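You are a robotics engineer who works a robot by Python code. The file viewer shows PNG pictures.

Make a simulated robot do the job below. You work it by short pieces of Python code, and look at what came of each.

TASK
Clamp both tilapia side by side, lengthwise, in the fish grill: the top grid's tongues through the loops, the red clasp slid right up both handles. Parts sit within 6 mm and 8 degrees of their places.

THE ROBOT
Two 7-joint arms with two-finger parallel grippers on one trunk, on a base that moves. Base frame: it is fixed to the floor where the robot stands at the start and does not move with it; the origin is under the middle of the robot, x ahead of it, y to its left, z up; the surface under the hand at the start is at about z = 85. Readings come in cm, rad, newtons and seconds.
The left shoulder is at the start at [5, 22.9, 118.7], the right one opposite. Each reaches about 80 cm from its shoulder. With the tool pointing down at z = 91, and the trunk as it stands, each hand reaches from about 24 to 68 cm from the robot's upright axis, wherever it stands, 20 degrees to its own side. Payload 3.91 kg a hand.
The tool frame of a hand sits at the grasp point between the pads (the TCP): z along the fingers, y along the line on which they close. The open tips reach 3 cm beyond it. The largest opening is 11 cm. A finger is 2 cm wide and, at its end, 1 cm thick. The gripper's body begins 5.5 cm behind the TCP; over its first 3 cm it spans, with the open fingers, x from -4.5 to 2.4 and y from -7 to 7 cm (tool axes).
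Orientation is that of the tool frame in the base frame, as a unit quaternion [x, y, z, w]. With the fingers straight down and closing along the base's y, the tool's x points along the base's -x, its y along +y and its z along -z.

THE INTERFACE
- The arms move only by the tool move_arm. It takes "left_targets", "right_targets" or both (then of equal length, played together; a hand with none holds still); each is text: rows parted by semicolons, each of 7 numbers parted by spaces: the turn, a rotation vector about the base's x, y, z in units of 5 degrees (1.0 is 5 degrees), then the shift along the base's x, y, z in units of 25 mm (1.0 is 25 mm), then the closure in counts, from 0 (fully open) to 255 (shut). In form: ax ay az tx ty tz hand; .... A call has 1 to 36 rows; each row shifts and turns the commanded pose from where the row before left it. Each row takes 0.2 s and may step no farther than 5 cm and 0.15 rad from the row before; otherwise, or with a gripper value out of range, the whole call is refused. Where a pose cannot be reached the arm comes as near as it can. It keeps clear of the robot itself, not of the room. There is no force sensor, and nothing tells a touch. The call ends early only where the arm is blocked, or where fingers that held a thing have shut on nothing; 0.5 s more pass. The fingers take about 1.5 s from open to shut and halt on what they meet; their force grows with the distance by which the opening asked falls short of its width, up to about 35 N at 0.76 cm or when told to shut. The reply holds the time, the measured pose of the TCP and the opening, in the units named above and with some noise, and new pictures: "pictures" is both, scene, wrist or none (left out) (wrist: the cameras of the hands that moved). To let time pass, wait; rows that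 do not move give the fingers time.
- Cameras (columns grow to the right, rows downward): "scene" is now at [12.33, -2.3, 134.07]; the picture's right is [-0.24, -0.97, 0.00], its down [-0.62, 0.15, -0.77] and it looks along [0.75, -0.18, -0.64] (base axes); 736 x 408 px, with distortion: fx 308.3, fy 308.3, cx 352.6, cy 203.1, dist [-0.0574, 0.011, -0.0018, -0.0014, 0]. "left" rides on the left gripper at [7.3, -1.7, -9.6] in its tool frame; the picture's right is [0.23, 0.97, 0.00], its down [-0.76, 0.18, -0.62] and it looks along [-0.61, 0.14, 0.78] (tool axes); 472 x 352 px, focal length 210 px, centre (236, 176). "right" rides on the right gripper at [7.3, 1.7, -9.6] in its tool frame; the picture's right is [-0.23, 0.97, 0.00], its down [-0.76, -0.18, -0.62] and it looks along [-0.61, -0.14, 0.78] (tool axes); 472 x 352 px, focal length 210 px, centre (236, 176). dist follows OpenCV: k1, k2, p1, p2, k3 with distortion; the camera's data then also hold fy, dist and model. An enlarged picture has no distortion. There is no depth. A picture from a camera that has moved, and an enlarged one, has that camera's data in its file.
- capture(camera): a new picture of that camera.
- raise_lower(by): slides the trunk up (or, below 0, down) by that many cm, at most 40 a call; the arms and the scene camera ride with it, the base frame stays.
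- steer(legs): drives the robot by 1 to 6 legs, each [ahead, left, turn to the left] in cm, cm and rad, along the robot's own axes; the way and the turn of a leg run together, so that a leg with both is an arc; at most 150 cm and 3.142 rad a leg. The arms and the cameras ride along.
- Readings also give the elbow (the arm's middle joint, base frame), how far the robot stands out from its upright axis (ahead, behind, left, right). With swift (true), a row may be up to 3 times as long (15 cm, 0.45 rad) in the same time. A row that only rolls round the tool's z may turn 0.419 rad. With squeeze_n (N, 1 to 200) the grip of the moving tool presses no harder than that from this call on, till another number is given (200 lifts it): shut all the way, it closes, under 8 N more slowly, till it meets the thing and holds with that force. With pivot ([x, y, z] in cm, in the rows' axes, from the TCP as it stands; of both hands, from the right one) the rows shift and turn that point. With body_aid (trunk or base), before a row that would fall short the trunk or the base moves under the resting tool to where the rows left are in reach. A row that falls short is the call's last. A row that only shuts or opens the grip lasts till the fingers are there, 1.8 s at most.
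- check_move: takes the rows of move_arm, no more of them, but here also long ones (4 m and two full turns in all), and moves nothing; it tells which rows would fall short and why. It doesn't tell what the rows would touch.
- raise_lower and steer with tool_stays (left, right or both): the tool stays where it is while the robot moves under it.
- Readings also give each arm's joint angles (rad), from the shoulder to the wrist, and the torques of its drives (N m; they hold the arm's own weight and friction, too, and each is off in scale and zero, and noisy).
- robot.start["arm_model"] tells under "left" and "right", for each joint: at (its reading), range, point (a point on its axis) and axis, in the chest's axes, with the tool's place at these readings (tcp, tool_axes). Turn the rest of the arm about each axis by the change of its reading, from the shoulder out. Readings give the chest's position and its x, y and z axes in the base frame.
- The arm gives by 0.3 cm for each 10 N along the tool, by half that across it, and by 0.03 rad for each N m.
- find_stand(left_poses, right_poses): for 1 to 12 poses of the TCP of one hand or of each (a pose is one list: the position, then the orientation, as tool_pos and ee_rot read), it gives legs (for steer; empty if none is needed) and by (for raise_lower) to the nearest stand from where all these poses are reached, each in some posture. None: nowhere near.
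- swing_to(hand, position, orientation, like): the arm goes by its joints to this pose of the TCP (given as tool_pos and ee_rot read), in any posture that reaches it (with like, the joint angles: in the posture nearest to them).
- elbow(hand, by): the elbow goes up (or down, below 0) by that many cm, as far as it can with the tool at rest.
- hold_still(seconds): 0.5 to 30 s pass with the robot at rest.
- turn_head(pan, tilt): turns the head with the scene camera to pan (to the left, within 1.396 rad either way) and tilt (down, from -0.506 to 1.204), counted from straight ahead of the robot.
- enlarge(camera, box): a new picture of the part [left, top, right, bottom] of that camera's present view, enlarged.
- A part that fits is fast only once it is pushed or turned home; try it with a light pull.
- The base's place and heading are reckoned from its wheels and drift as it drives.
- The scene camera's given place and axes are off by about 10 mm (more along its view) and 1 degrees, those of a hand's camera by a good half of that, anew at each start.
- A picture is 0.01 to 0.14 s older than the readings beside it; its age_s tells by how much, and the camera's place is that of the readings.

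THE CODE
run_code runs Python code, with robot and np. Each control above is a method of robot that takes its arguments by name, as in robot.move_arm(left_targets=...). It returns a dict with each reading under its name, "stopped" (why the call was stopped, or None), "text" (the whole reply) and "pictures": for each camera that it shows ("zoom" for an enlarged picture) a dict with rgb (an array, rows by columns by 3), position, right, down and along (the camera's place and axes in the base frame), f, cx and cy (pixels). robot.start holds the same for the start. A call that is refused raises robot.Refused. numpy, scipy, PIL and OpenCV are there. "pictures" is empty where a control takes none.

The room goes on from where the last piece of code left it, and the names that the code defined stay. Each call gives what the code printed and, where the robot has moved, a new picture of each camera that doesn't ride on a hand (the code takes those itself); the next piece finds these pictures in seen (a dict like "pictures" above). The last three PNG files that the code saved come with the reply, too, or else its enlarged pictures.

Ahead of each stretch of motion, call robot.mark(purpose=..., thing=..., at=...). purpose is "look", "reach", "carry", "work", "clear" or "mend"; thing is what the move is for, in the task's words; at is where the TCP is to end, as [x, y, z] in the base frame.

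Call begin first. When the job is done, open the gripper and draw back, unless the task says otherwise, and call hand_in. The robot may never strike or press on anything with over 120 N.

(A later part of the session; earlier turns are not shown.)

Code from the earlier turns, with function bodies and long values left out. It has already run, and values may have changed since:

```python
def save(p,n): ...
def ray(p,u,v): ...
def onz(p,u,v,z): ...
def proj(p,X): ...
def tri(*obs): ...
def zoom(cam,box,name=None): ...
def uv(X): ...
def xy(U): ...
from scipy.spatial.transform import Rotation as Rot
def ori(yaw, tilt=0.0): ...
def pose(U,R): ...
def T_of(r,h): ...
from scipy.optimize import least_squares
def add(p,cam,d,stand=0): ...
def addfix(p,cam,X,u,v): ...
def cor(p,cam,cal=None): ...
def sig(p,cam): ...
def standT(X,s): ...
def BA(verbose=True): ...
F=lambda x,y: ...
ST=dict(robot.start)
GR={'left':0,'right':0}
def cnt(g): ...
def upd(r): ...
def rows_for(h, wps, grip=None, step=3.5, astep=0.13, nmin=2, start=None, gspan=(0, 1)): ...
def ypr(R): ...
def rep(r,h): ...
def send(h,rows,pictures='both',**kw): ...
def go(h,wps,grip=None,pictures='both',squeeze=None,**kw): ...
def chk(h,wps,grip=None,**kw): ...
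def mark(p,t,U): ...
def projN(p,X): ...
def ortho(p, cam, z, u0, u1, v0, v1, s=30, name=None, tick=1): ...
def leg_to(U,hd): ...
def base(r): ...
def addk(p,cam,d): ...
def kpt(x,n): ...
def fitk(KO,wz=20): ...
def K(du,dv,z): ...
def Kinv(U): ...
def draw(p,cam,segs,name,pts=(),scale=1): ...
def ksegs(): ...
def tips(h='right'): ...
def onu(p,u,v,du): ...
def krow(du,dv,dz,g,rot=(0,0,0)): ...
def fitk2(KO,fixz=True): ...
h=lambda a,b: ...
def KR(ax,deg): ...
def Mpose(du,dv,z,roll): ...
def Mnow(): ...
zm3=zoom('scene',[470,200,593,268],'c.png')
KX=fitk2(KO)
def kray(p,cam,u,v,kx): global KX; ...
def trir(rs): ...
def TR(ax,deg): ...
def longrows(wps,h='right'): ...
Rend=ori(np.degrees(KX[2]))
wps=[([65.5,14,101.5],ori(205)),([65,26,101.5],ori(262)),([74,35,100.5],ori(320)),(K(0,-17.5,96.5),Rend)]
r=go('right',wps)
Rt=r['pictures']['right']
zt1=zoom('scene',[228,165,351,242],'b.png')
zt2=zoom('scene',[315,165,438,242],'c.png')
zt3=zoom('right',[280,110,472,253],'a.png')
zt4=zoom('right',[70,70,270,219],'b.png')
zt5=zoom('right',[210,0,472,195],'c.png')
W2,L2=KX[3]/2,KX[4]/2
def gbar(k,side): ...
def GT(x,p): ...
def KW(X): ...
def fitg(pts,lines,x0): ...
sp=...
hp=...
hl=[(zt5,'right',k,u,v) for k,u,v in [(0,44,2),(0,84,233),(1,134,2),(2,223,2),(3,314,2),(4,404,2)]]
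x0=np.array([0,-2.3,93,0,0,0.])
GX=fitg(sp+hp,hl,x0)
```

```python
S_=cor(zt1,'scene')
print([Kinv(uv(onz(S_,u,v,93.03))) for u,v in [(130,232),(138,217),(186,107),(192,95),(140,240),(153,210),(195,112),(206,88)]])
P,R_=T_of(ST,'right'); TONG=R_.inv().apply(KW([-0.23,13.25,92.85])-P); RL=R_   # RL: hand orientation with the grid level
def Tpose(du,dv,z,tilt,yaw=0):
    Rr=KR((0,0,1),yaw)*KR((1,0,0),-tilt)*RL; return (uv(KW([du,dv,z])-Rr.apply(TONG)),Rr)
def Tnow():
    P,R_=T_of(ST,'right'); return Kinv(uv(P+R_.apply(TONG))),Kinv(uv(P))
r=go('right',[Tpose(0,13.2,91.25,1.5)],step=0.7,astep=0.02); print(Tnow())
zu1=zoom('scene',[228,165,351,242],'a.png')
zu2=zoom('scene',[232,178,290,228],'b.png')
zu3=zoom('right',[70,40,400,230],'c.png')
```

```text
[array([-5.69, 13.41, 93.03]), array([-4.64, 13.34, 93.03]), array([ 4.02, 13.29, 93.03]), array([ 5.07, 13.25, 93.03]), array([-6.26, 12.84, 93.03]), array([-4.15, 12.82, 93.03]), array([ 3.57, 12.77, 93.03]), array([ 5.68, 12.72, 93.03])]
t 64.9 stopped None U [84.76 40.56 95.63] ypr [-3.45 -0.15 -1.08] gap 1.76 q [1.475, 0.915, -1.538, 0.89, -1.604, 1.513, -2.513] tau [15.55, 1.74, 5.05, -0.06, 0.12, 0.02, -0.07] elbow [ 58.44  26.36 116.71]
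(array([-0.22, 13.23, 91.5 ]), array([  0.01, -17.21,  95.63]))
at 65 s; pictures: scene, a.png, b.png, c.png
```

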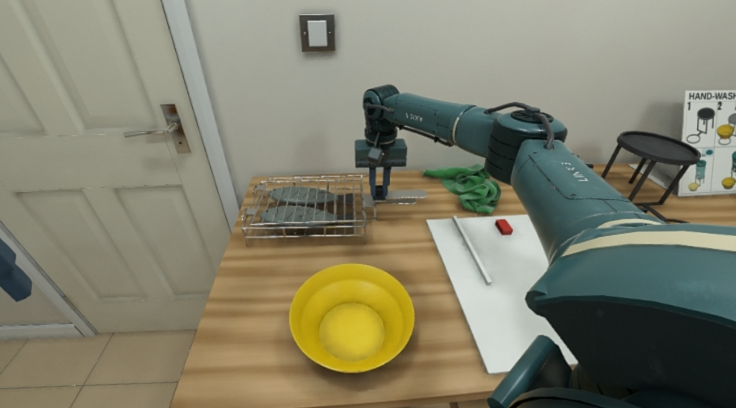

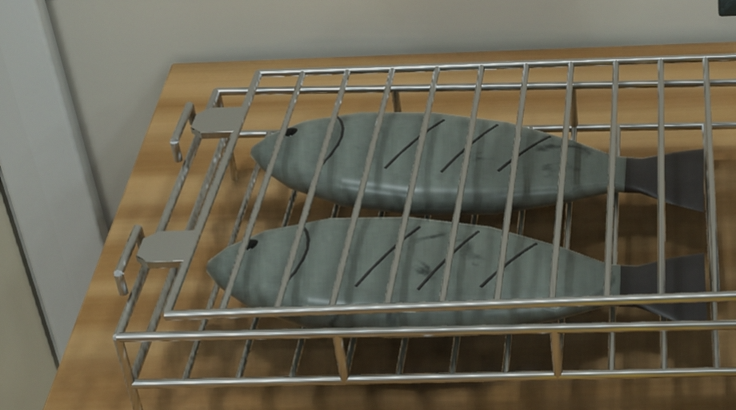

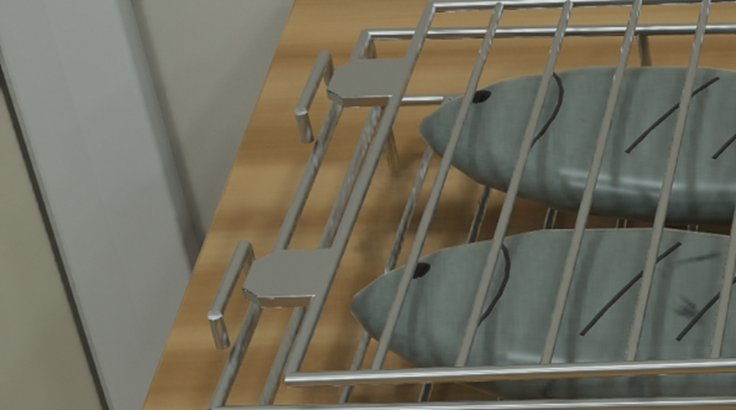

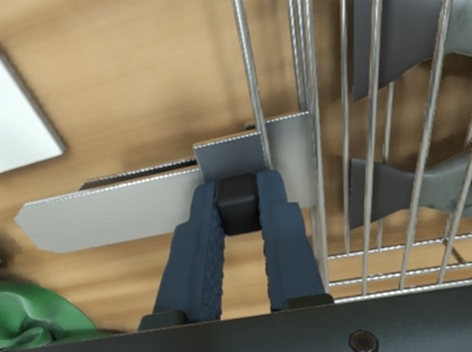

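```python
S_=cor(zu2,'scene')
print([Kinv(uv(onz(S_,u,v,z))) for u,v,z in [(288,380,91.55),(431,7,91.55),(366,35,90.42),(244,287,91.7),(254,263,91.7),(328,89,91.7),(335,70,91.7)]])
r=send('right',[krow(0.15,0.1,-0.3,255),krow(0.1,0.1,-0.25,255),krow(0.0,0.1,-0.2,255),krow(0,0,0,255)]); print(Tnow())
zu1=zoom('scene',[228,165,440,250],'a.png')
zu2=zoom('scene',[232,178,290,228],'b.png')
zu3=zoom('right',[70,40,400,230],'c.png')
```

```text
[array([-9.44, 11.3 , 91.55]), array([ 9.33, 11.18, 91.55]), array([ 9.49, 13.52, 90.42]), array([-5.58, 13.41, 91.7 ]), array([-4.48, 13.4 , 91.7 ]), array([ 4.34, 13.35, 91.7 ]), array([ 5.42, 13.37, 91.7 ])]
t 66.2 stopped None U [85.29 40.66 94.88] ypr [-3.43 -0.05 -0.94] gap 1.76 q [1.461, 0.894, -1.536, 0.85, -1.602, 1.496, -2.532] tau [14.7, 0.9, 5.04, -0.3, 0.04, 0.05, -0.05] elbow [ 58.4   27.4  116.71]
(array([ 0.3 , 13.37, 90.82]), array([  0.54, -17.08,  94.88]))
at 66 s; pictures: scene, a.png, b.png, c.png
```

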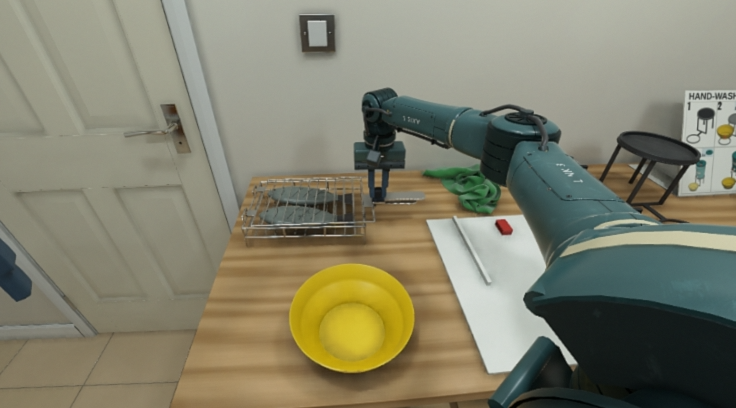

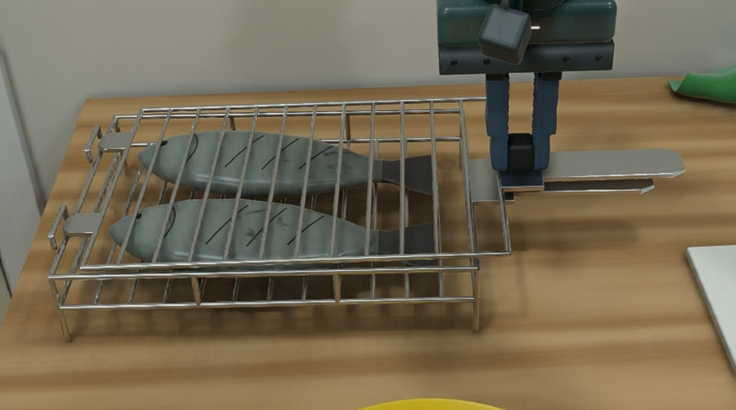

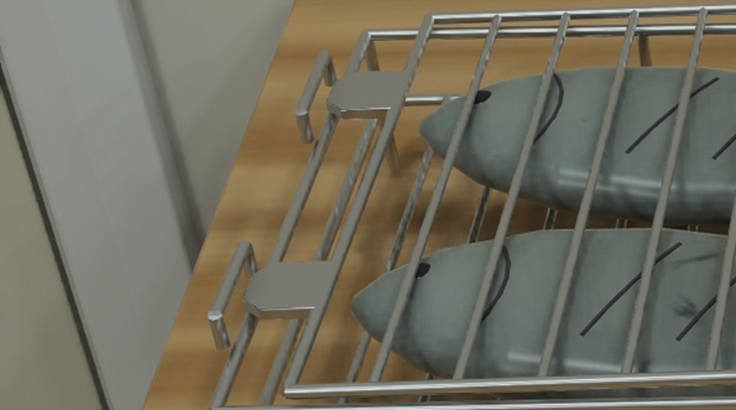

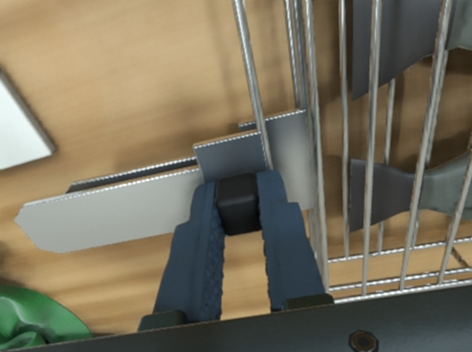

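```python
S_=cor(zu2,'scene')
for z in (90.8,91.0): print([Kinv(uv(onz(S_,u,v,z+dz))) for u,v,dz in [(287,391,0.04),(429,18,0.04),(244,299,0.18),(255,274,0.18),(327,101,0.18),(335,82,0.18)]])
zu4=zoom('right',[190,80,310,169],'a.png')
zu5=zoom('scene',[335,170,435,245],'b.png')
zu6=zoom('right',[280,110,472,253],'c.png')
```

```text
[array([-9.04, 11.56, 90.84]), array([ 9.81, 11.46, 90.84]), array([-5.19, 13.66, 90.98]), array([-4.04, 13.64, 90.98]), array([ 4.77, 13.61, 90.98]), array([ 5.85, 13.61, 90.98])]
[array([-9.28, 11.47, 91.04]), array([ 9.49, 11.36, 91.04]), array([-5.44, 13.55, 91.18]), array([-4.31, 13.53, 91.18]), array([ 4.47, 13.51, 91.18]), array([ 5.54, 13.5 , 91.18])]
at 66 s; pictures: a.png, b.png, c.png
```

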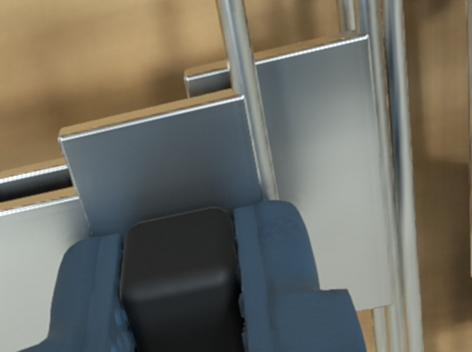

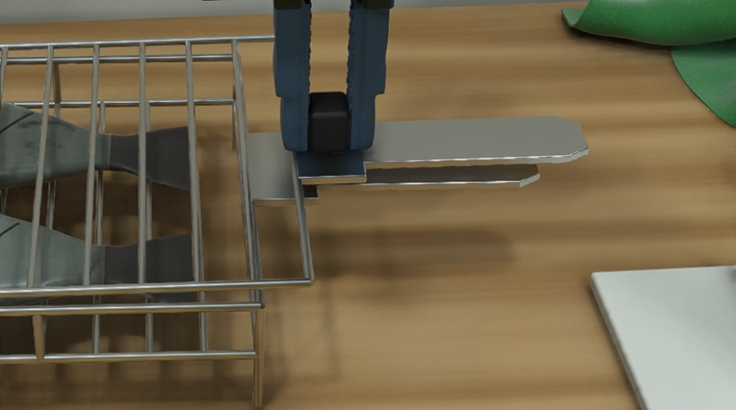

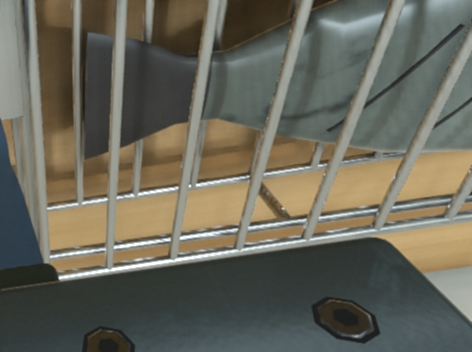

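```python
for n,a,b in [('top plate',(61,138),(366,176)),('bottom plate',(187,79),(319,198))]:
    X,e=tri((cor(zu4,'right'),*a),(cor(zu5,'scene'),*b)); print(n,Kinv(uv(X)),e)
sp=[(zu2,'scene',gbar(12,-1),287,391),(zu2,'scene',gbar(12,1),429,18),(zu5,'scene',gbar(0,-1),311,282),(zu5,'scene',gbar(1,1),236,39),(zu5,'scene',np.array([-2.5,-L2-3,0.18]),366,176)]
hp=[(zu6,'right',gbar(k,1),u,v) for k,u,v in [(2,109,270),(3,173,260),(4,238,250),(5,305,240),(6,376,228),(7,449,218)]]+[(zu4,'right',np.array([-2.5,-L2-3,0.18]),61,138)]
GX=fitg(sp+hp,[],GX)
print([Kinv(uv(onz(cor(zu6,'right'),u,v,z))) for u,v,z in [(70,252,KX[6]),(440,202,KX[6]),(60,206,KX[5]),(370,157,KX[5])]])
```

```text
top plate [ -2.01 -18.53  91.44] [0.01, 0.01]
bottom plate [ -2.11 -16.51  90.36] [0.0, 0.0]
grid [ 0.48 -2.1  91.04] [-1.1   0.16 -0.11] res [ 3.07 -0.47  1.97 -0.13 -0.28 -0.13 -1.13  0.2   0.16 -0.75  1.25 -1.39
  0.45 -0.72  0.71 -0.36  1.13 -0.32 -0.17  1.39 -1.08  0.74 -0.42 -0.28]
tongN [-4.49 13.35 90.75]
tongF [ 5.51 13.33 90.72]
knob [  0.45 -17.03  91.32]
tip [  0.43 -28.59  91.54]
[array([  9.59, -12.34,  90.42]), array([ 9.68,  0.18, 90.42]), array([  9.66, -12.1 ,  87.85]), array([ 9.58, -0.38, 87.85])]
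at 66 s; pictures: none, as the robot has not moved
```

```python
mark('work','top grid',K(0.4,-15.05,94.3))
r=send('right',[krow(-0.04,0.3,-0.05,255),krow(-0.04,0.35,-0.05,255),krow(-0.04,0.35,0,255),krow(0,0,0,255)]); print(Tnow())
zu1=zoom('scene',[228,165,440,250],'a.png')
zu2=zoom('scene',[232,178,290,228],'b.png')
zu4=zoom('right',[190,80,310,169],'c.png')
```

```text
t 67.1 stopped None U [85.02 41.76 95.01] ypr [-3.56 -0.01 -1.17] gap 1.76 q [1.463, 0.874, -1.538, 0.848, -1.606, 1.499, -2.513] tau [15.64, 1.3, 4.84, 0.07, 0.02, 0.11, -0.04] elbow [ 58.73  27.67 116.56]
(array([ 0.04, 14.43, 90.83]), array([  0.2 , -16.  ,  95.01]))
at 67 s; pictures: scene, a.png, b.png, c.png
```

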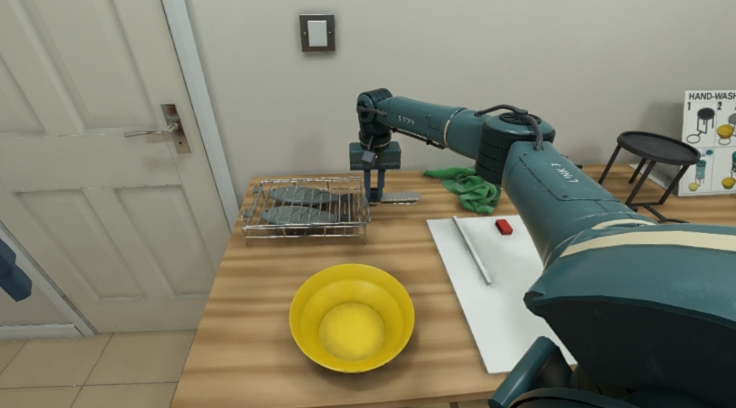

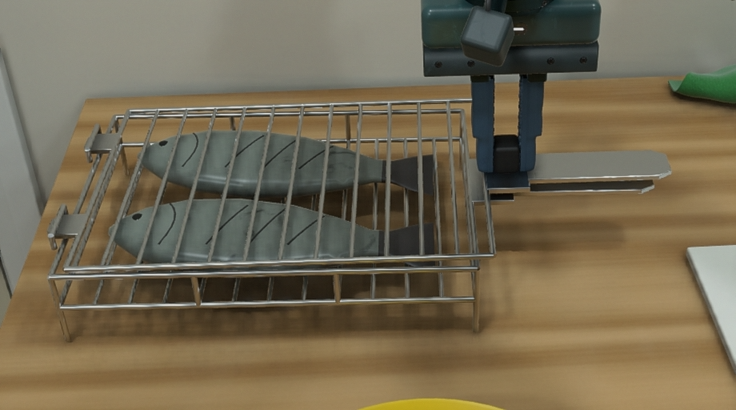

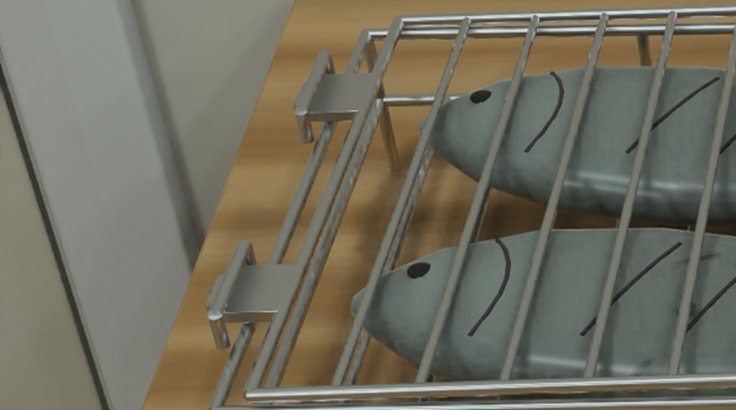

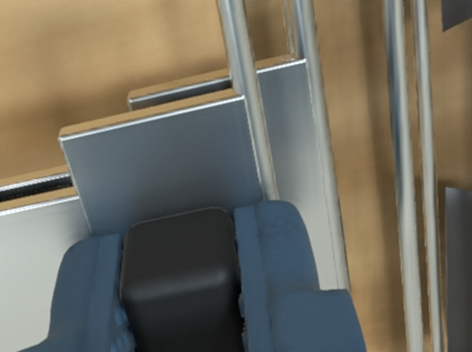

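```python
ax=xy(K(1,0,0))-xy(K(0,0,0))
r=send('right',[krow(0.02,0.35,-0.08,255,ax*0.15),krow(0.02,0.35,-0.12,255,ax*0.2),krow(0.02,0.27,-0.15,255,ax*0.25),krow(0,0,-0.2,255,ax*0.3),krow(0,0,-0.17,255,ax*0.25),krow(0,0,0,255)]); print(Tnow())
zu1=zoom('scene',[228,165,440,250],'a.png')
zu2=zoom('scene',[232,178,300,246],'b.png')
zu4=zoom('right',[70,70,310,220],'c.png')
```

```text
t 68.4 stopped None U [85.23 42.65 94.3 ] ypr [-3.45 -0.    0.  ] gap 1.76 q [1.449, 0.845, -1.531, 0.815, -1.597, 1.48, -2.52] tau [13.81, 1.47, 4.08, -0.21, 0.17, 0.26, -0.11] elbow [ 59.03  28.72 116.1 ]
(array([ 0.14, 15.41, 90.74]), array([  0.37, -15.1 ,  94.3 ]))
at 68 s; pictures: scene, a.png, b.png, c.png
```

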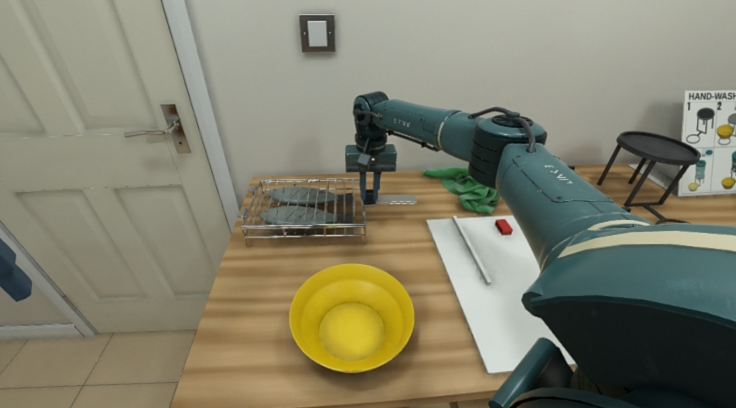

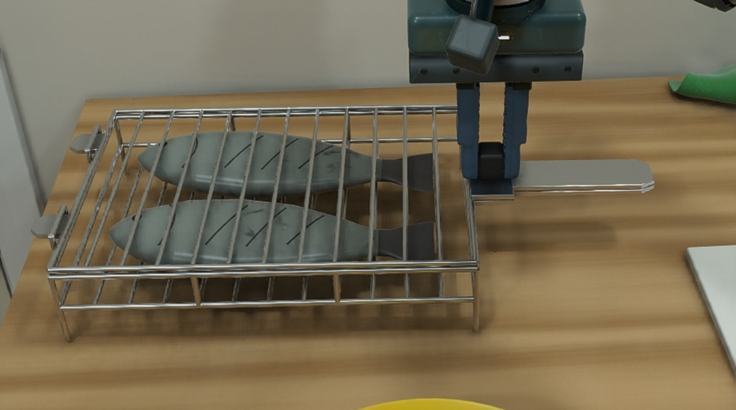

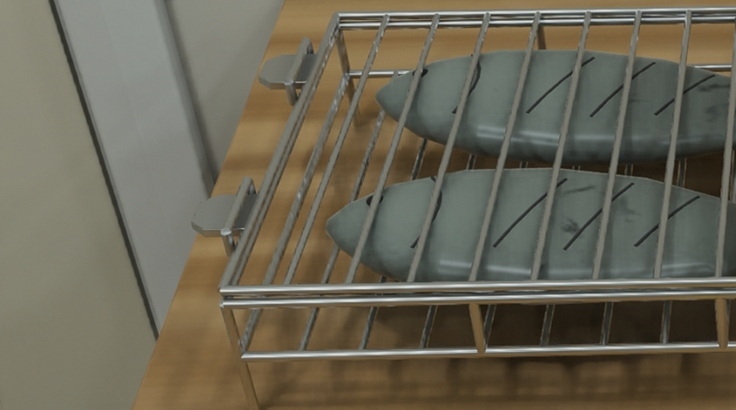

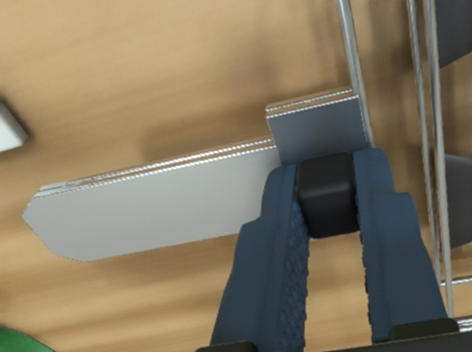

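```python
mark('clear','top grid',K(0,-16,99))
r=send('right',[krow(0,0,0,cnt(4.0))],pictures='wrist'); Rr1=r['pictures']['right']
zv1=zoom('right',[70,70,310,220],'a.png')
mark('reach','red clasp',[76.6,10.45,88.85])
Rc=ori(-90.3)
wps=[(K(0.35,-15.1,98.2),RL),([81.5,31,100],ori(-40)),([76.6,10.45,94],Rc)]
chk('right',wps+[([76.6,10.45,88.85],Rc)])
r=go('right',wps,grip=cnt(6.0),gspan=(0.3,1)); Rc1=r['pictures']['right']
zc=zoom('right',[160,50,320,169],'b.png')
zd=zoom('scene',[228,165,540,265],'c.png')
```

```text
t 69.2 stopped None U [85.17 42.72 94.18] ypr [-3.45 -0.09 -0.13] gap 4.09 q [1.445, 0.845, -1.531, 0.815, -1.597, 1.478, -2.52] tau [14.11, 0.66, 3.85, -0.02, 0.06, 0.15, 0.02] elbow [ 59.03  28.72 116.1 ]
16 rows: every row is in reach
t 72.6 stopped None U [76.47 10.44 93.98] ypr [-90.39  -0.32  -0.05] gap 6.06 q [1.328, 1.587, -1.545, 1.094, -1.461, 1.382, -1.477] tau [5.15, 3.57, 4.88, -0.51, -0.14, 0.11, -0.04] elbow [ 46.96   9.94 118.43]
at 73 s; pictures: scene, a.png, b.png, c.png
```

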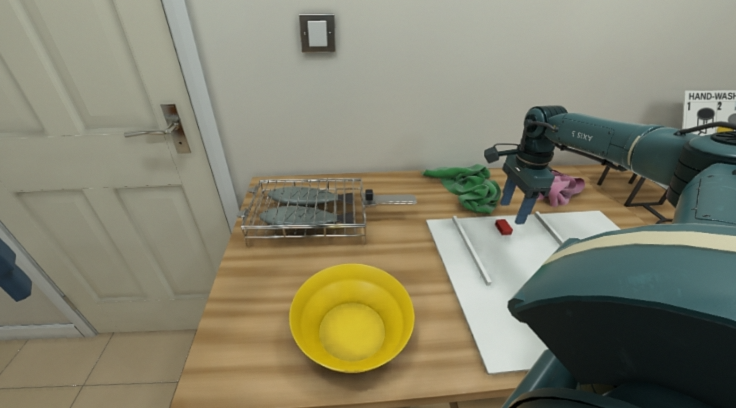

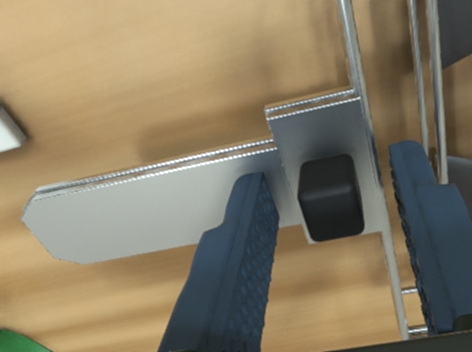

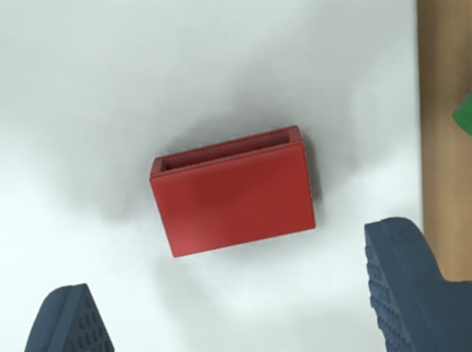

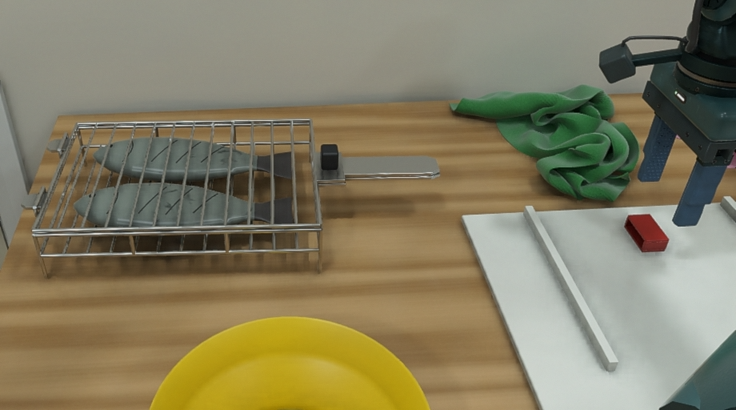

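```python
C={}
for n,a,b in [('cNL',(150,180),(191,180)),('cNR',(174,257),(251,177)),('cFR',(315,226),(204,115)),('cFL',(303,143),(152,118)),('cbNL',(155,159),(185,207)),('cbFL',(297,125),(142,146))]:
    X,e=tri((cor(zc,'right'),*a),(cor(zm3,'scene'),*b)); C[n]=uv(X); print(n,uv(X),e,uv(onz(cor(zc,'right'),*a,85.6 if 'b' in n else 87.15)))
print(np.mean([C[n] for n in ('cNL','cNR','cFR','cFL')],0))
ze=zoom('scene',[360,180,430,219],'a.png')
zc2=zoom('right',[200,82,280,142],'b.png')
```

```text
cNL [74.76 12.25 87.22] [0.18, 0.18] [74.67 12.04 87.15]
cNR [74.69  9.86 87.25] [0.05, 0.05] [74.65  9.76 87.15]
cFR [78.68  9.88 87.29] [0.04, 0.04] [78.68  9.76 87.15]
cFL [78.72 12.15 87.25] [0.06, 0.06] [78.71 12.06 87.15]
cbNL [74.73 12.18 85.73] [0.08, 0.08] [74.67 12.06 85.6 ]
cbFL [78.72 12.14 85.68] [0.07, 0.07] [78.7  12.05 85.6 ]
[76.71 11.03 87.25]
at 73 s; pictures: a.png, b.png
```

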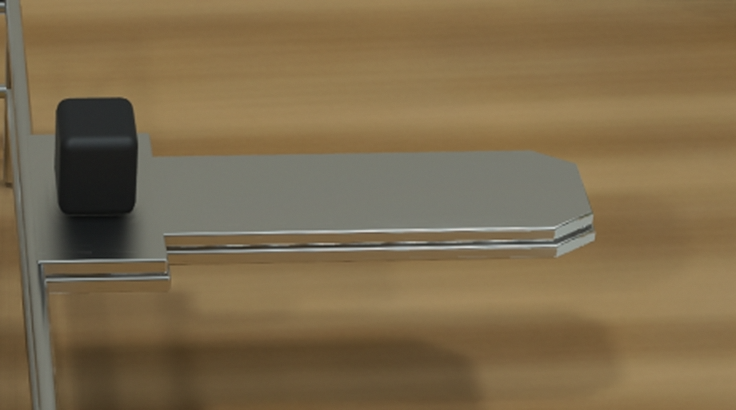

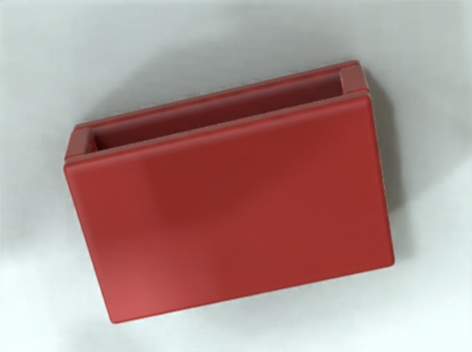

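```python
Rc=ori(-90.1)
r=go('right',[([76.68,10.5,88.92],Rc)],step=2.0,pictures='none',start=(xy([76.55,10.45,94]),ori(-90.3)))
r=send('right',['0 0 0 0 0 0 255'],pictures='wrist',squeeze_n=30); GC=T_of(r,'right')
zc3=zoom('right',[180,95,300,184],'a.png')
if 3.6<ST['right_finger_gap']<4.3:
    P,R_=GC; LIP=R_.inv().apply(xy([uv(P)[0],12.15,86.95])-P); print('lip in tool',LIP)
    RC0=Rot.from_euler('z',KX[2])*R_
    def Cpose(du,dv,z,tilt):
        Rr=KR((1,0,0),-tilt)*RC0; return (uv(KW([du,dv,z])-Rr.apply(LIP)),Rr)
    def Cnow():
        P,R_=T_of(ST,'right'); return Kinv(uv(P+R_.apply(LIP)))
    mark('carry','red clasp',Cpose(0.3,-26.4,91,12)[0])
    U=uv(P)
    r=go('right',[(U+[0.2,0.6,4.5],R_),([81.5,23,97],Cpose(0,0,0,8)[1]),Cpose(0.3,-27.3,91.25,12)],step=2.8); print(Cnow())
    zc4=zoom('right',[150,40,330,174],'b.png')
    ze=zoom('scene',[380,178,450,217],'c.png')
```

```text
t 73.9 stopped None U [76.62 10.53 88.77] ypr [-90.23  -0.23  -0.12] gap 6.06 q [1.22, 1.529, -1.614, 1.031, -1.367, 1.23, -1.508] tau [5.17, 6.0, 4.47, -1.0, 0.01, -0.04, 0.04] elbow [ 48.35  10.51 117.3 ]
t 75.0 stopped None U [76.71 10.51 88.79] ypr [-90.14  -0.32  -0.05] gap 4.02 q [1.218, 1.529, -1.614, 1.03, -1.367, 1.229, -1.513] tau [5.35, 6.38, 4.42, -1.12, -0.05, 0.07, -0.07] elbow [ 48.35  10.51 117.3 ]
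lip in tool [ 1.63 -0.    1.85]
t 77.8 stopped None U [84.49 29.19 93.45] ypr [-93.32  11.88   0.09] gap 4.02 q [1.443, 1.054, -1.604, 0.902, -1.714, 1.52, -1.058] tau [12.3, 2.36, 4.39, -0.12, -0.2, 0.09, -0.04] elbow [ 57.19  22.46 116.32]
[  0.41 -27.36  91.3 ]
at 78 s; pictures: scene, a.png, b.png, c.png
```

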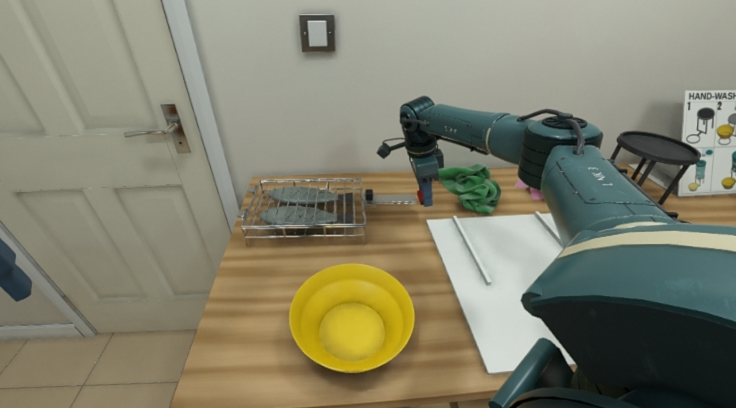

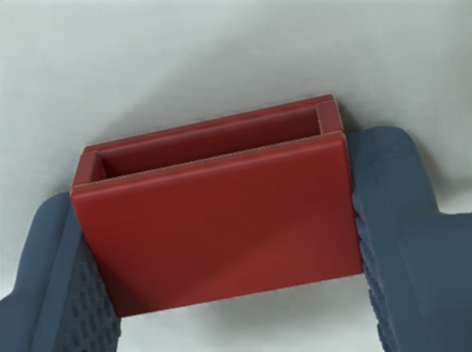

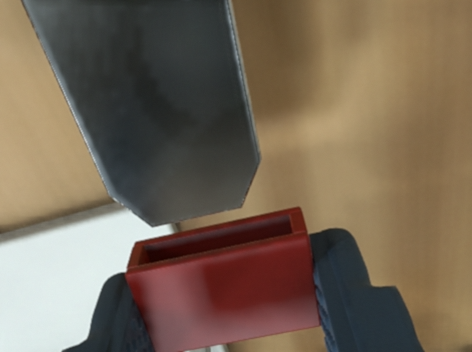

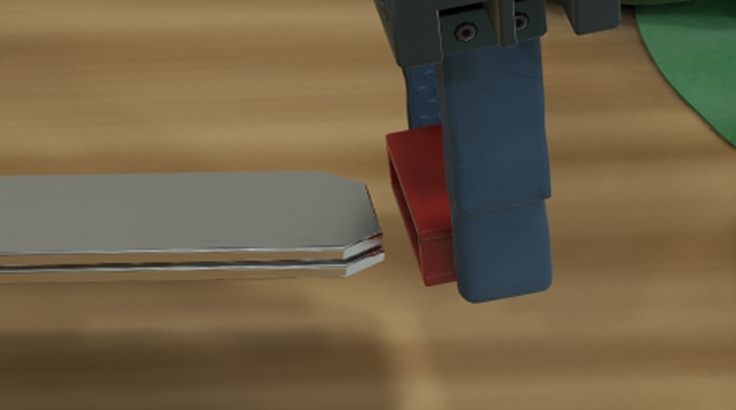

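```python
def tk(ph,ps,d):
    out={}
    for n,(a,b) in d.items():
        X,e=tri((cor(ph,'right'),*a),(cor(ps,'scene'),*b)); out[n]=Kinv(uv(X)); print(n,out[n],e)
    return out
D=tk(zc4,ze,dict(tipN=((152,225),(381,232)),tipF=((242,206),(366,184)),tapN=((113,193),(344,247)),tapF=((258,159),(323,171)),cTN=((126,273),(418,231)),cTF=((308,235),(386,134)),cBN=((135,243),(426,287))))
z=D['tipN'][2]
print([Kinv(uv(onz(cor(zc4,'right'),u,v,z))) for u,v in [(24,1),(110,188),(227,1),(256,152)]])
zc5=zoom('right',[190,100,280,167],'a.png'); zc6=zoom('right',[110,0,310,149],'b.png')
```

```text
tipN [ -0.83 -26.4   91.09] [0.07, 0.07]
tipF [  1.11 -26.42  91.1 ] [0.07, 0.07]
tapN [ -1.34 -25.47  91.05] [0.08, 0.08]
tapF [  1.62 -25.47  91.12] [0.05, 0.05]
cTN [ -1.61 -27.04  91.67] [0.07, 0.07]
cTF [  2.32 -27.05  91.69] [0.06, 0.06]
cBN [ -1.65 -27.43  90.11] [0.1, 0.1]
[array([ -1.39, -22.06,  91.09]), array([ -1.35, -25.43,  91.09]), array([  1.63, -22.8 ,  91.09]), array([  1.61, -25.39,  91.09])]
at 78 s; pictures: a.png, b.png
```

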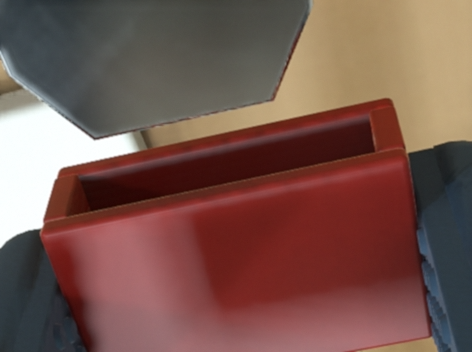

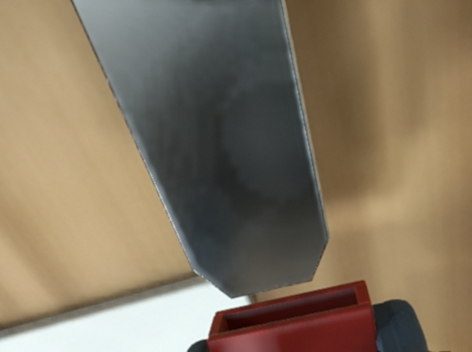

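```python
mark('work','red clasp',Cpose(0.2,-16.5,91.1,0)[0])
r=send('right',[krow(-0.15,0.2,-0.2,255),krow(-0.05,0.25,-0.05,255),krow(0,0.2,0,255),krow(0,0,0,255)]); print(Cnow())
zc4=zoom('right',[150,40,330,174],'b.png')
ze=zoom('scene',[380,178,450,217],'c.png')
```

```text
t 78.6 stopped None U [84.36 29.84 93.25] ypr [-93.32  11.88   0.09] gap 4.02 q [1.442, 1.051, -1.604, 0.918, -1.714, 1.52, -1.037] tau [12.86, 1.44, 4.35, -0.5, -0.28, 0.23, 0.03] elbow [ 57.11  22.54 116.65]
[  0.24 -26.72  91.1 ]
at 79 s; pictures: scene, b.png, c.png
```

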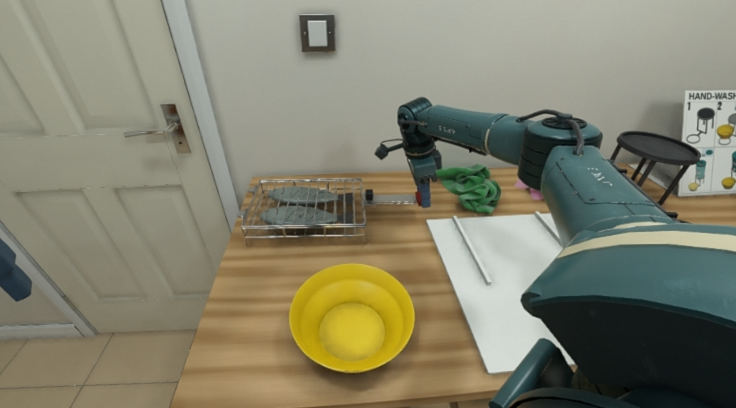

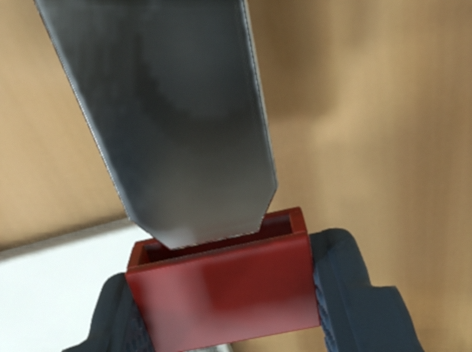

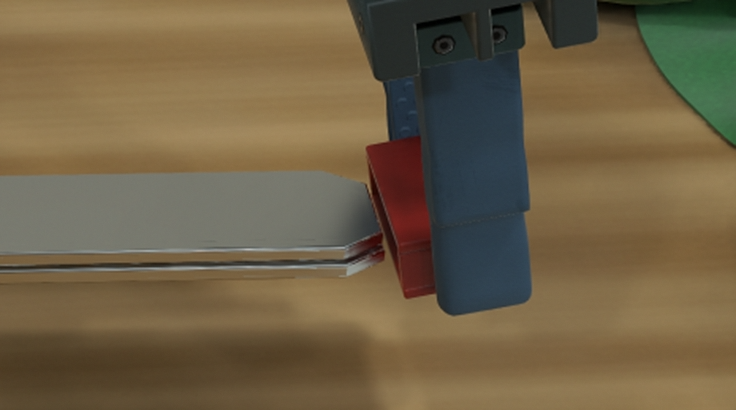

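```python
D=tk(zc4,ze,dict(tipN=((170,249),(381,232)),tipF=((258,231),(366,184)),cTN=((126,273),(399,243)),cTF=((308,235),(366,146)),cBN=((135,243),(407,298))))
dz=(D['tipN'][2]-0.4)-(D['cTN'][2]+D['cBN'][2])/2; ddu=(D['tipN'][0]+D['tipF'][0]-D['cTN'][0]-D['cTF'][0])/2; print(dz,ddu)
c=Cnow()
if abs(dz)<0.12 and abs(ddu)<0.15:
    CU,CZ=c[0]+ddu,c[2]+dz
    r=go('right',[Cpose(CU,c[1]+0.6,CZ-0.02,10),Cpose(CU,c[1]+1.0,CZ-0.02,4),Cpose(CU,c[1]+1.5,CZ,0)],step=0.4,astep=0.06); print(Cnow())
    zc4=zoom('right',[150,40,330,174],'b.png')
    ze=zoom('scene',[380,178,450,217],'c.png')
```

```text
tipN [ -0.9  -26.4   91.15] [0.1, 0.1]
tipF [  1.05 -26.42  91.15] [0.1, 0.1]
cTN [ -1.92 -26.53  91.53] [0.06, 0.06]
cTF [  2.06 -26.54  91.52] [0.07, 0.07]
cBN [ -1.95 -26.91  89.99] [0.07, 0.07]
-0.0157045337301156 0.0009698632393144724
t 80.2 stopped None U [84.35 31.01 93.05] ypr [-93.51  -0.32  -0.06] gap 4.02 q [1.393, 1.108, -1.524, 0.93, -1.562, 1.433, -1.1] tau [11.39, 2.15, 4.48, -0.36, -0.07, 0.0, -0.04] elbow [ 56.07  20.93 116.11]
[  0.17 -25.12  91.21]
at 80 s; pictures: scene, b.png, c.png
```

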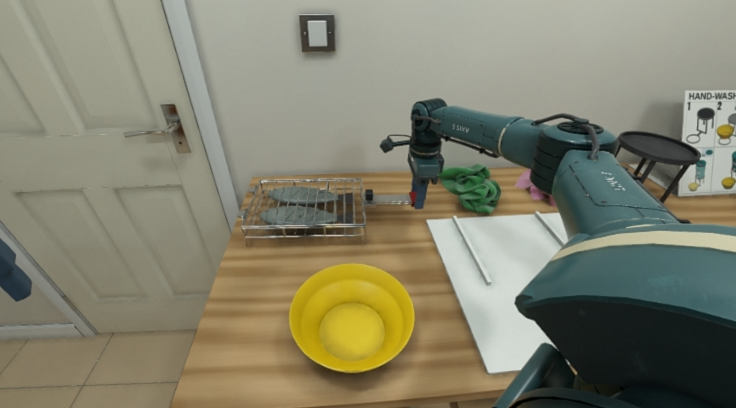

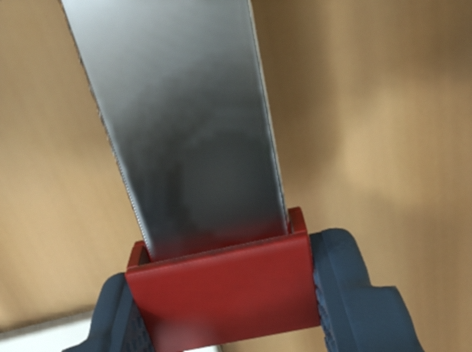

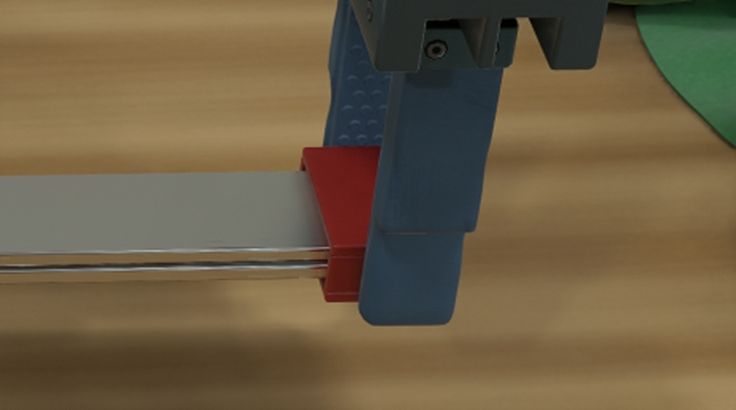

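```python
rows=[krow(0,d,-0.005,255) for d in (0.4,0.7,0.9,1,1,1,1,0.9,0.7,0.4)]
r=send('right',rows); print(Cnow())
zc4=zoom('right',[150,40,330,174],'b.png')
ze=zoom('scene',[355,178,425,217],'c.png')
zu1=zoom('scene',[228,165,440,250],'a.png')
```

```text
t 82.7 stopped None U [84.69 39.04 92.99] ypr [-93.51  -0.32  -0.06] gap 4.02 q [1.408, 0.946, -1.52, 0.888, -1.59, 1.445, -0.977] tau [13.56, 2.61, 4.45, 0.02, -0.12, -0.08, 0.02] elbow [ 57.94  25.56 115.6 ]
[  0.04 -17.09  91.15]
at 83 s; pictures: scene, b.png, c.png, a.png
```

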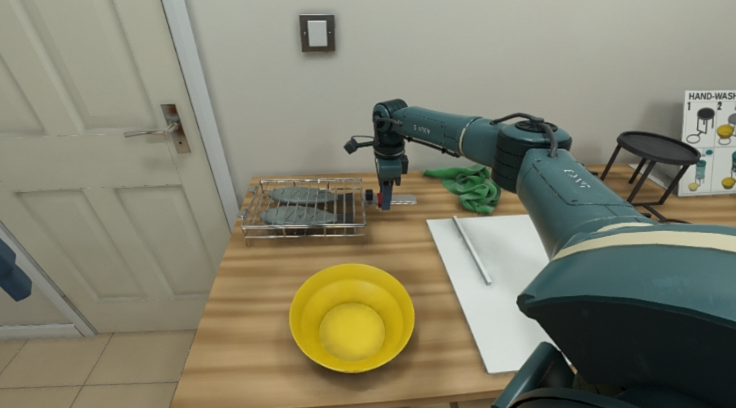

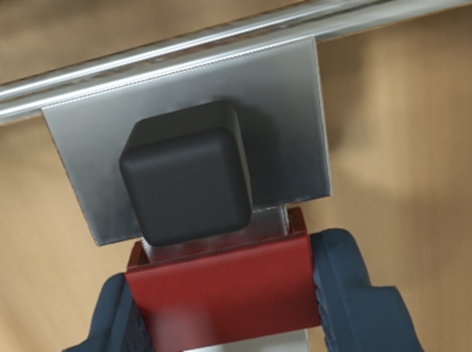

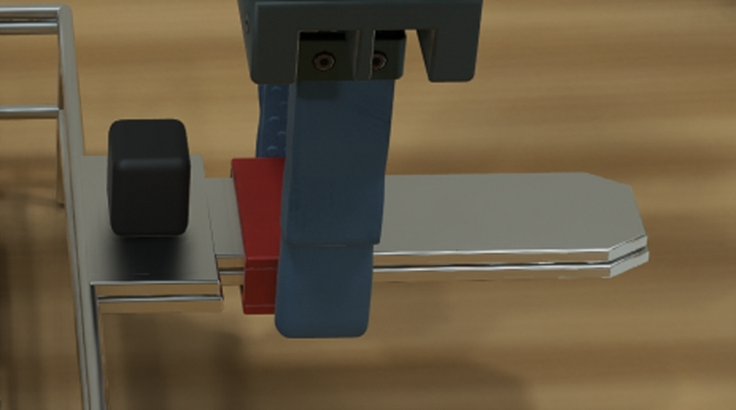

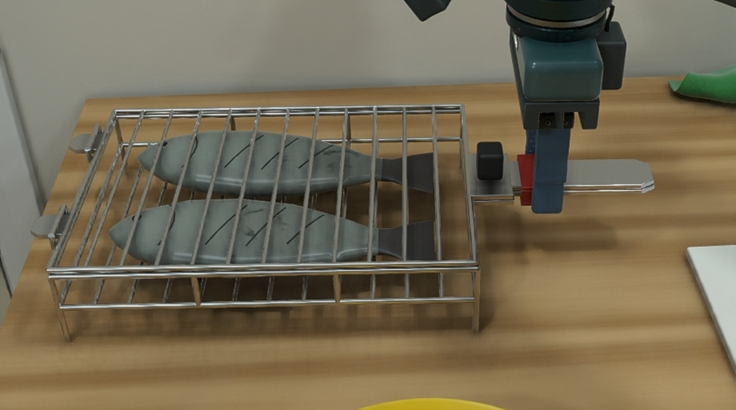

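```python
ze0=ze
rows=[krow(0.02,d,0,255) for d in (0.25,0.25,0.15,0.1,0.1,0)]
r=send('right',rows); print(Cnow())
zc4=zoom('right',[150,40,330,174],'b.png')
ze=zoom('scene',[355,178,425,217],'c.png')
zu1=zoom('scene',[228,165,440,250],'a.png')
```

```text
t 84.1 stopped None U [84.86 39.65 92.9 ] ypr [-93.35  -0.06  -0.09] gap 4.02 q [1.41, 0.923, -1.522, 0.867, -1.593, 1.45, -0.977] tau [14.82, -0.77, 5.01, 0.52, 0.42, -0.54, 0.01] elbow [ 58.17  26.28 115.61]
[  0.16 -16.47  91.05]
at 84 s; pictures: scene, b.png, c.png, a.png
```

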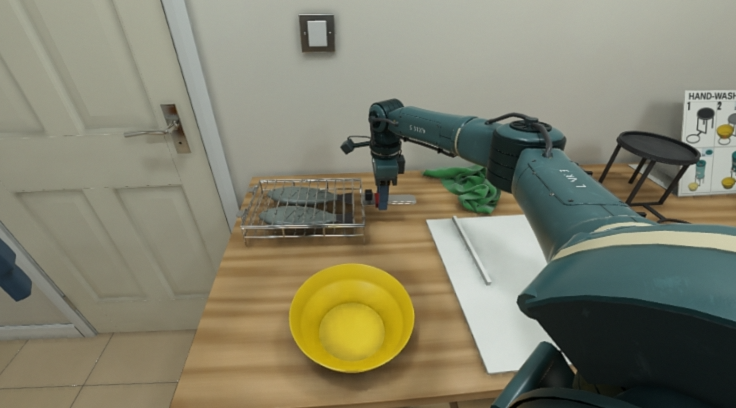

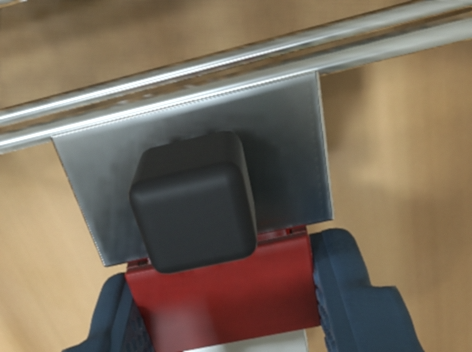

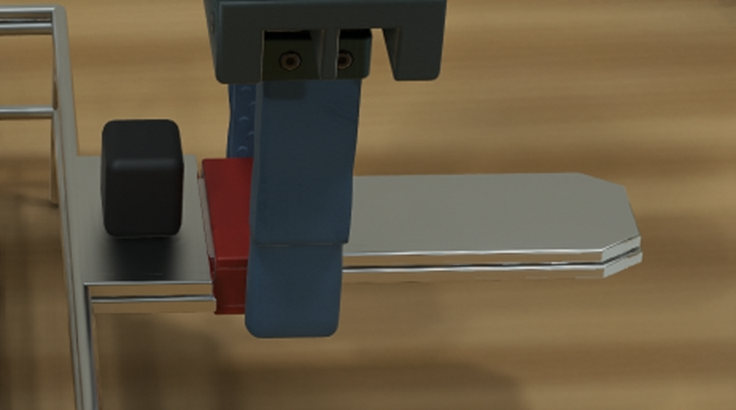

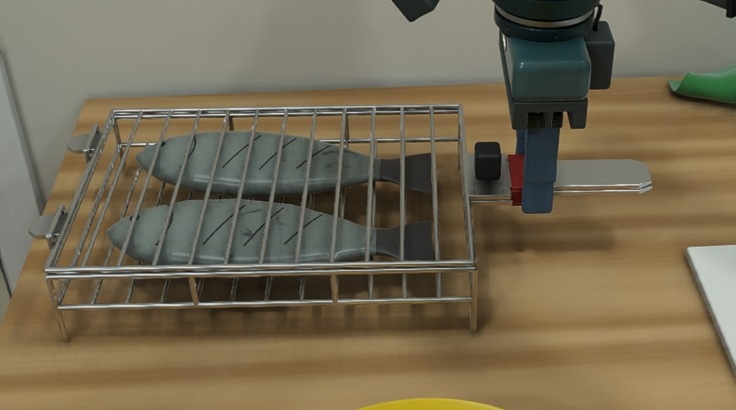

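```python
ze1=ze
rows=[krow(0,d,0,255) for d in (-0.2,-0.25,-0.2,-0.1,0)]
r=send('right',rows); print(Cnow())
zc4=zoom('right',[150,40,330,174],'b.png')
ze=zoom('scene',[355,178,425,217],'c.png')
zu1=zoom('scene',[228,165,440,250],'a.png')
```

```text
t 85.2 stopped None U [84.8  38.91 92.83] ypr [-93.51  -0.16  -0.03] gap 4.02 q [1.407, 0.946, -1.518, 0.885, -1.59, 1.445, -0.981] tau [13.14, 2.3, 4.28, 0.27, -0.01, -0.05, -0.06] elbow [ 57.81  25.72 115.68]
[  0.15 -17.22  90.99]
at 85 s; pictures: scene, b.png, c.png, a.png
```

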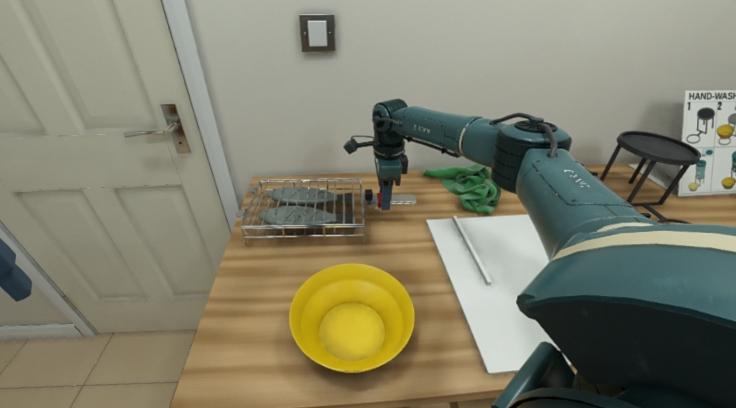

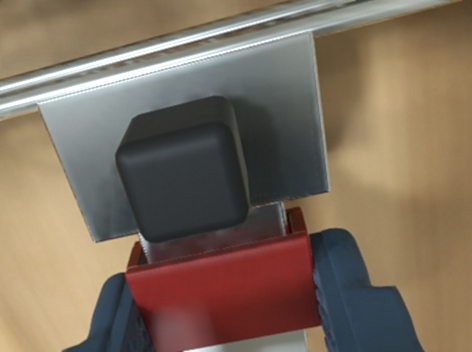

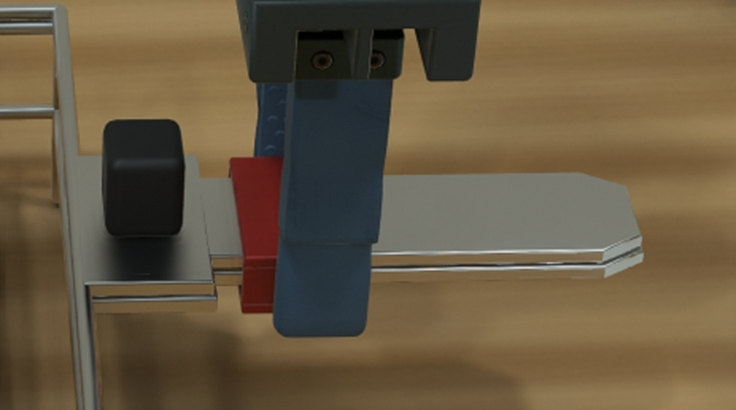

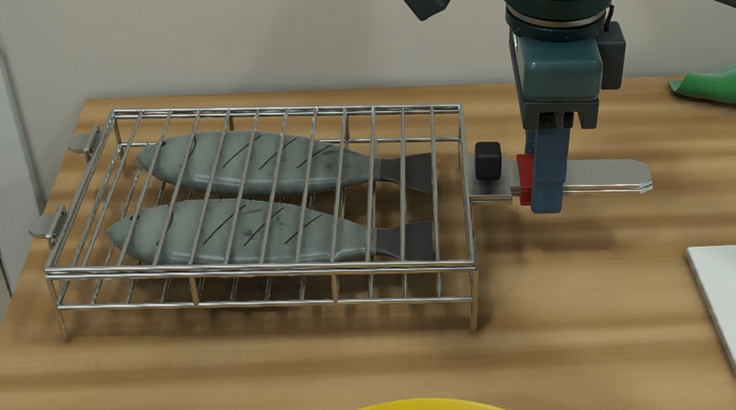

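```python
RLh=ori(180+np.degrees(KX[2]),-64)
def Lpose(du,dv,z,R_=None):
    R_=RLh if R_ is None else R_; return (uv(KW([du,dv,z])-R_.apply([0,0,3])),R_)
print(uv(ST['left_tool_pos']),ypr(T_of(ST,'left')[1]),uv(RLh.apply([0,0,1])),uv(RLh.apply([1,0,0])))
wl=[([52,81,110],Rot.from_rotvec(xy([0,-1,0])*np.radians(20))*ori(115)),([68,77,97],Rot.from_rotvec(xy([0,-1,0])*np.radians(55))*ori(170)),Lpose(-9.0,16.8,89.3)]
chk('left',wl+[Lpose(-8.3,15.35,88.9)],grip=255)
```

```text
[ 38.31  82.79 117.3 ] [33.87 -0.    0.  ] [ 0.9  -0.05 -0.44] [ 0.44 -0.03  0.9 ]
25 rows: every row is in reach
at 85 s; pictures: scene
```

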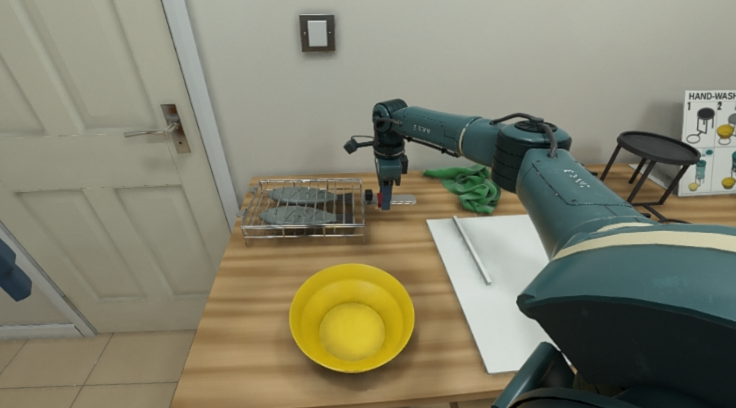

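```python
lr=rows_for('left',wl,grip=255,gspan=(0,0.5)); n=len(lr)
rr=[krow(0,0,0,255)]*(n-7)+[krow(0,d,0,255) for d in (-0.3,-0.6,-0.8,-0.8,-0.7,-0.5,-0.3)]
mark('reach','fish grill',Lpose(-8.3,15.35,88.9)[0])
r=robot.move_arm(left_targets='; '.join(lr),right_targets='; '.join(rr),pictures='both'); upd(r); GR['left']=255; rep(r,'left'); rep(r,'right'); print(Cnow())
def Lnow():
    P,R_=T_of(ST,'left'); return Kinv(uv(P+R_.apply([0,0,3])))
print(Lnow())
Lp=r['pictures']['left']; draw(Lp,'left',ksegs(),'a.png',(),2)
zu1=zoom('scene',[180,160,440,275],'b.png')
```

```text
t 90.6 stopped None U [75.36 75.3  90.63] ypr [176.63 -64.04  -0.04] gap 0.01 q [1.143, -0.152, -1.48, 0.693, -2.672, 0.311, 0.784] tau [14.81, -2.37, 3.99, 3.15, -0.32, -0.61, -0.07] elbow [ 29.58  82.49 106.01]
t 90.6 stopped None U [84.67 35.16 92.88] ypr [-93.51  -0.16  -0.03] gap 4.02 q [1.396, 1.025, -1.511, 0.909, -1.583, 1.443, -1.037] tau [12.71, 2.27, 4.52, -0.09, -0.09, -0.02, -0.03] elbow [ 57.22  23.36 115.71]
[  0.25 -20.97  91.04]
[-8.71 16.92 89.32]
at 91 s; pictures: scene, a.png, b.png
```

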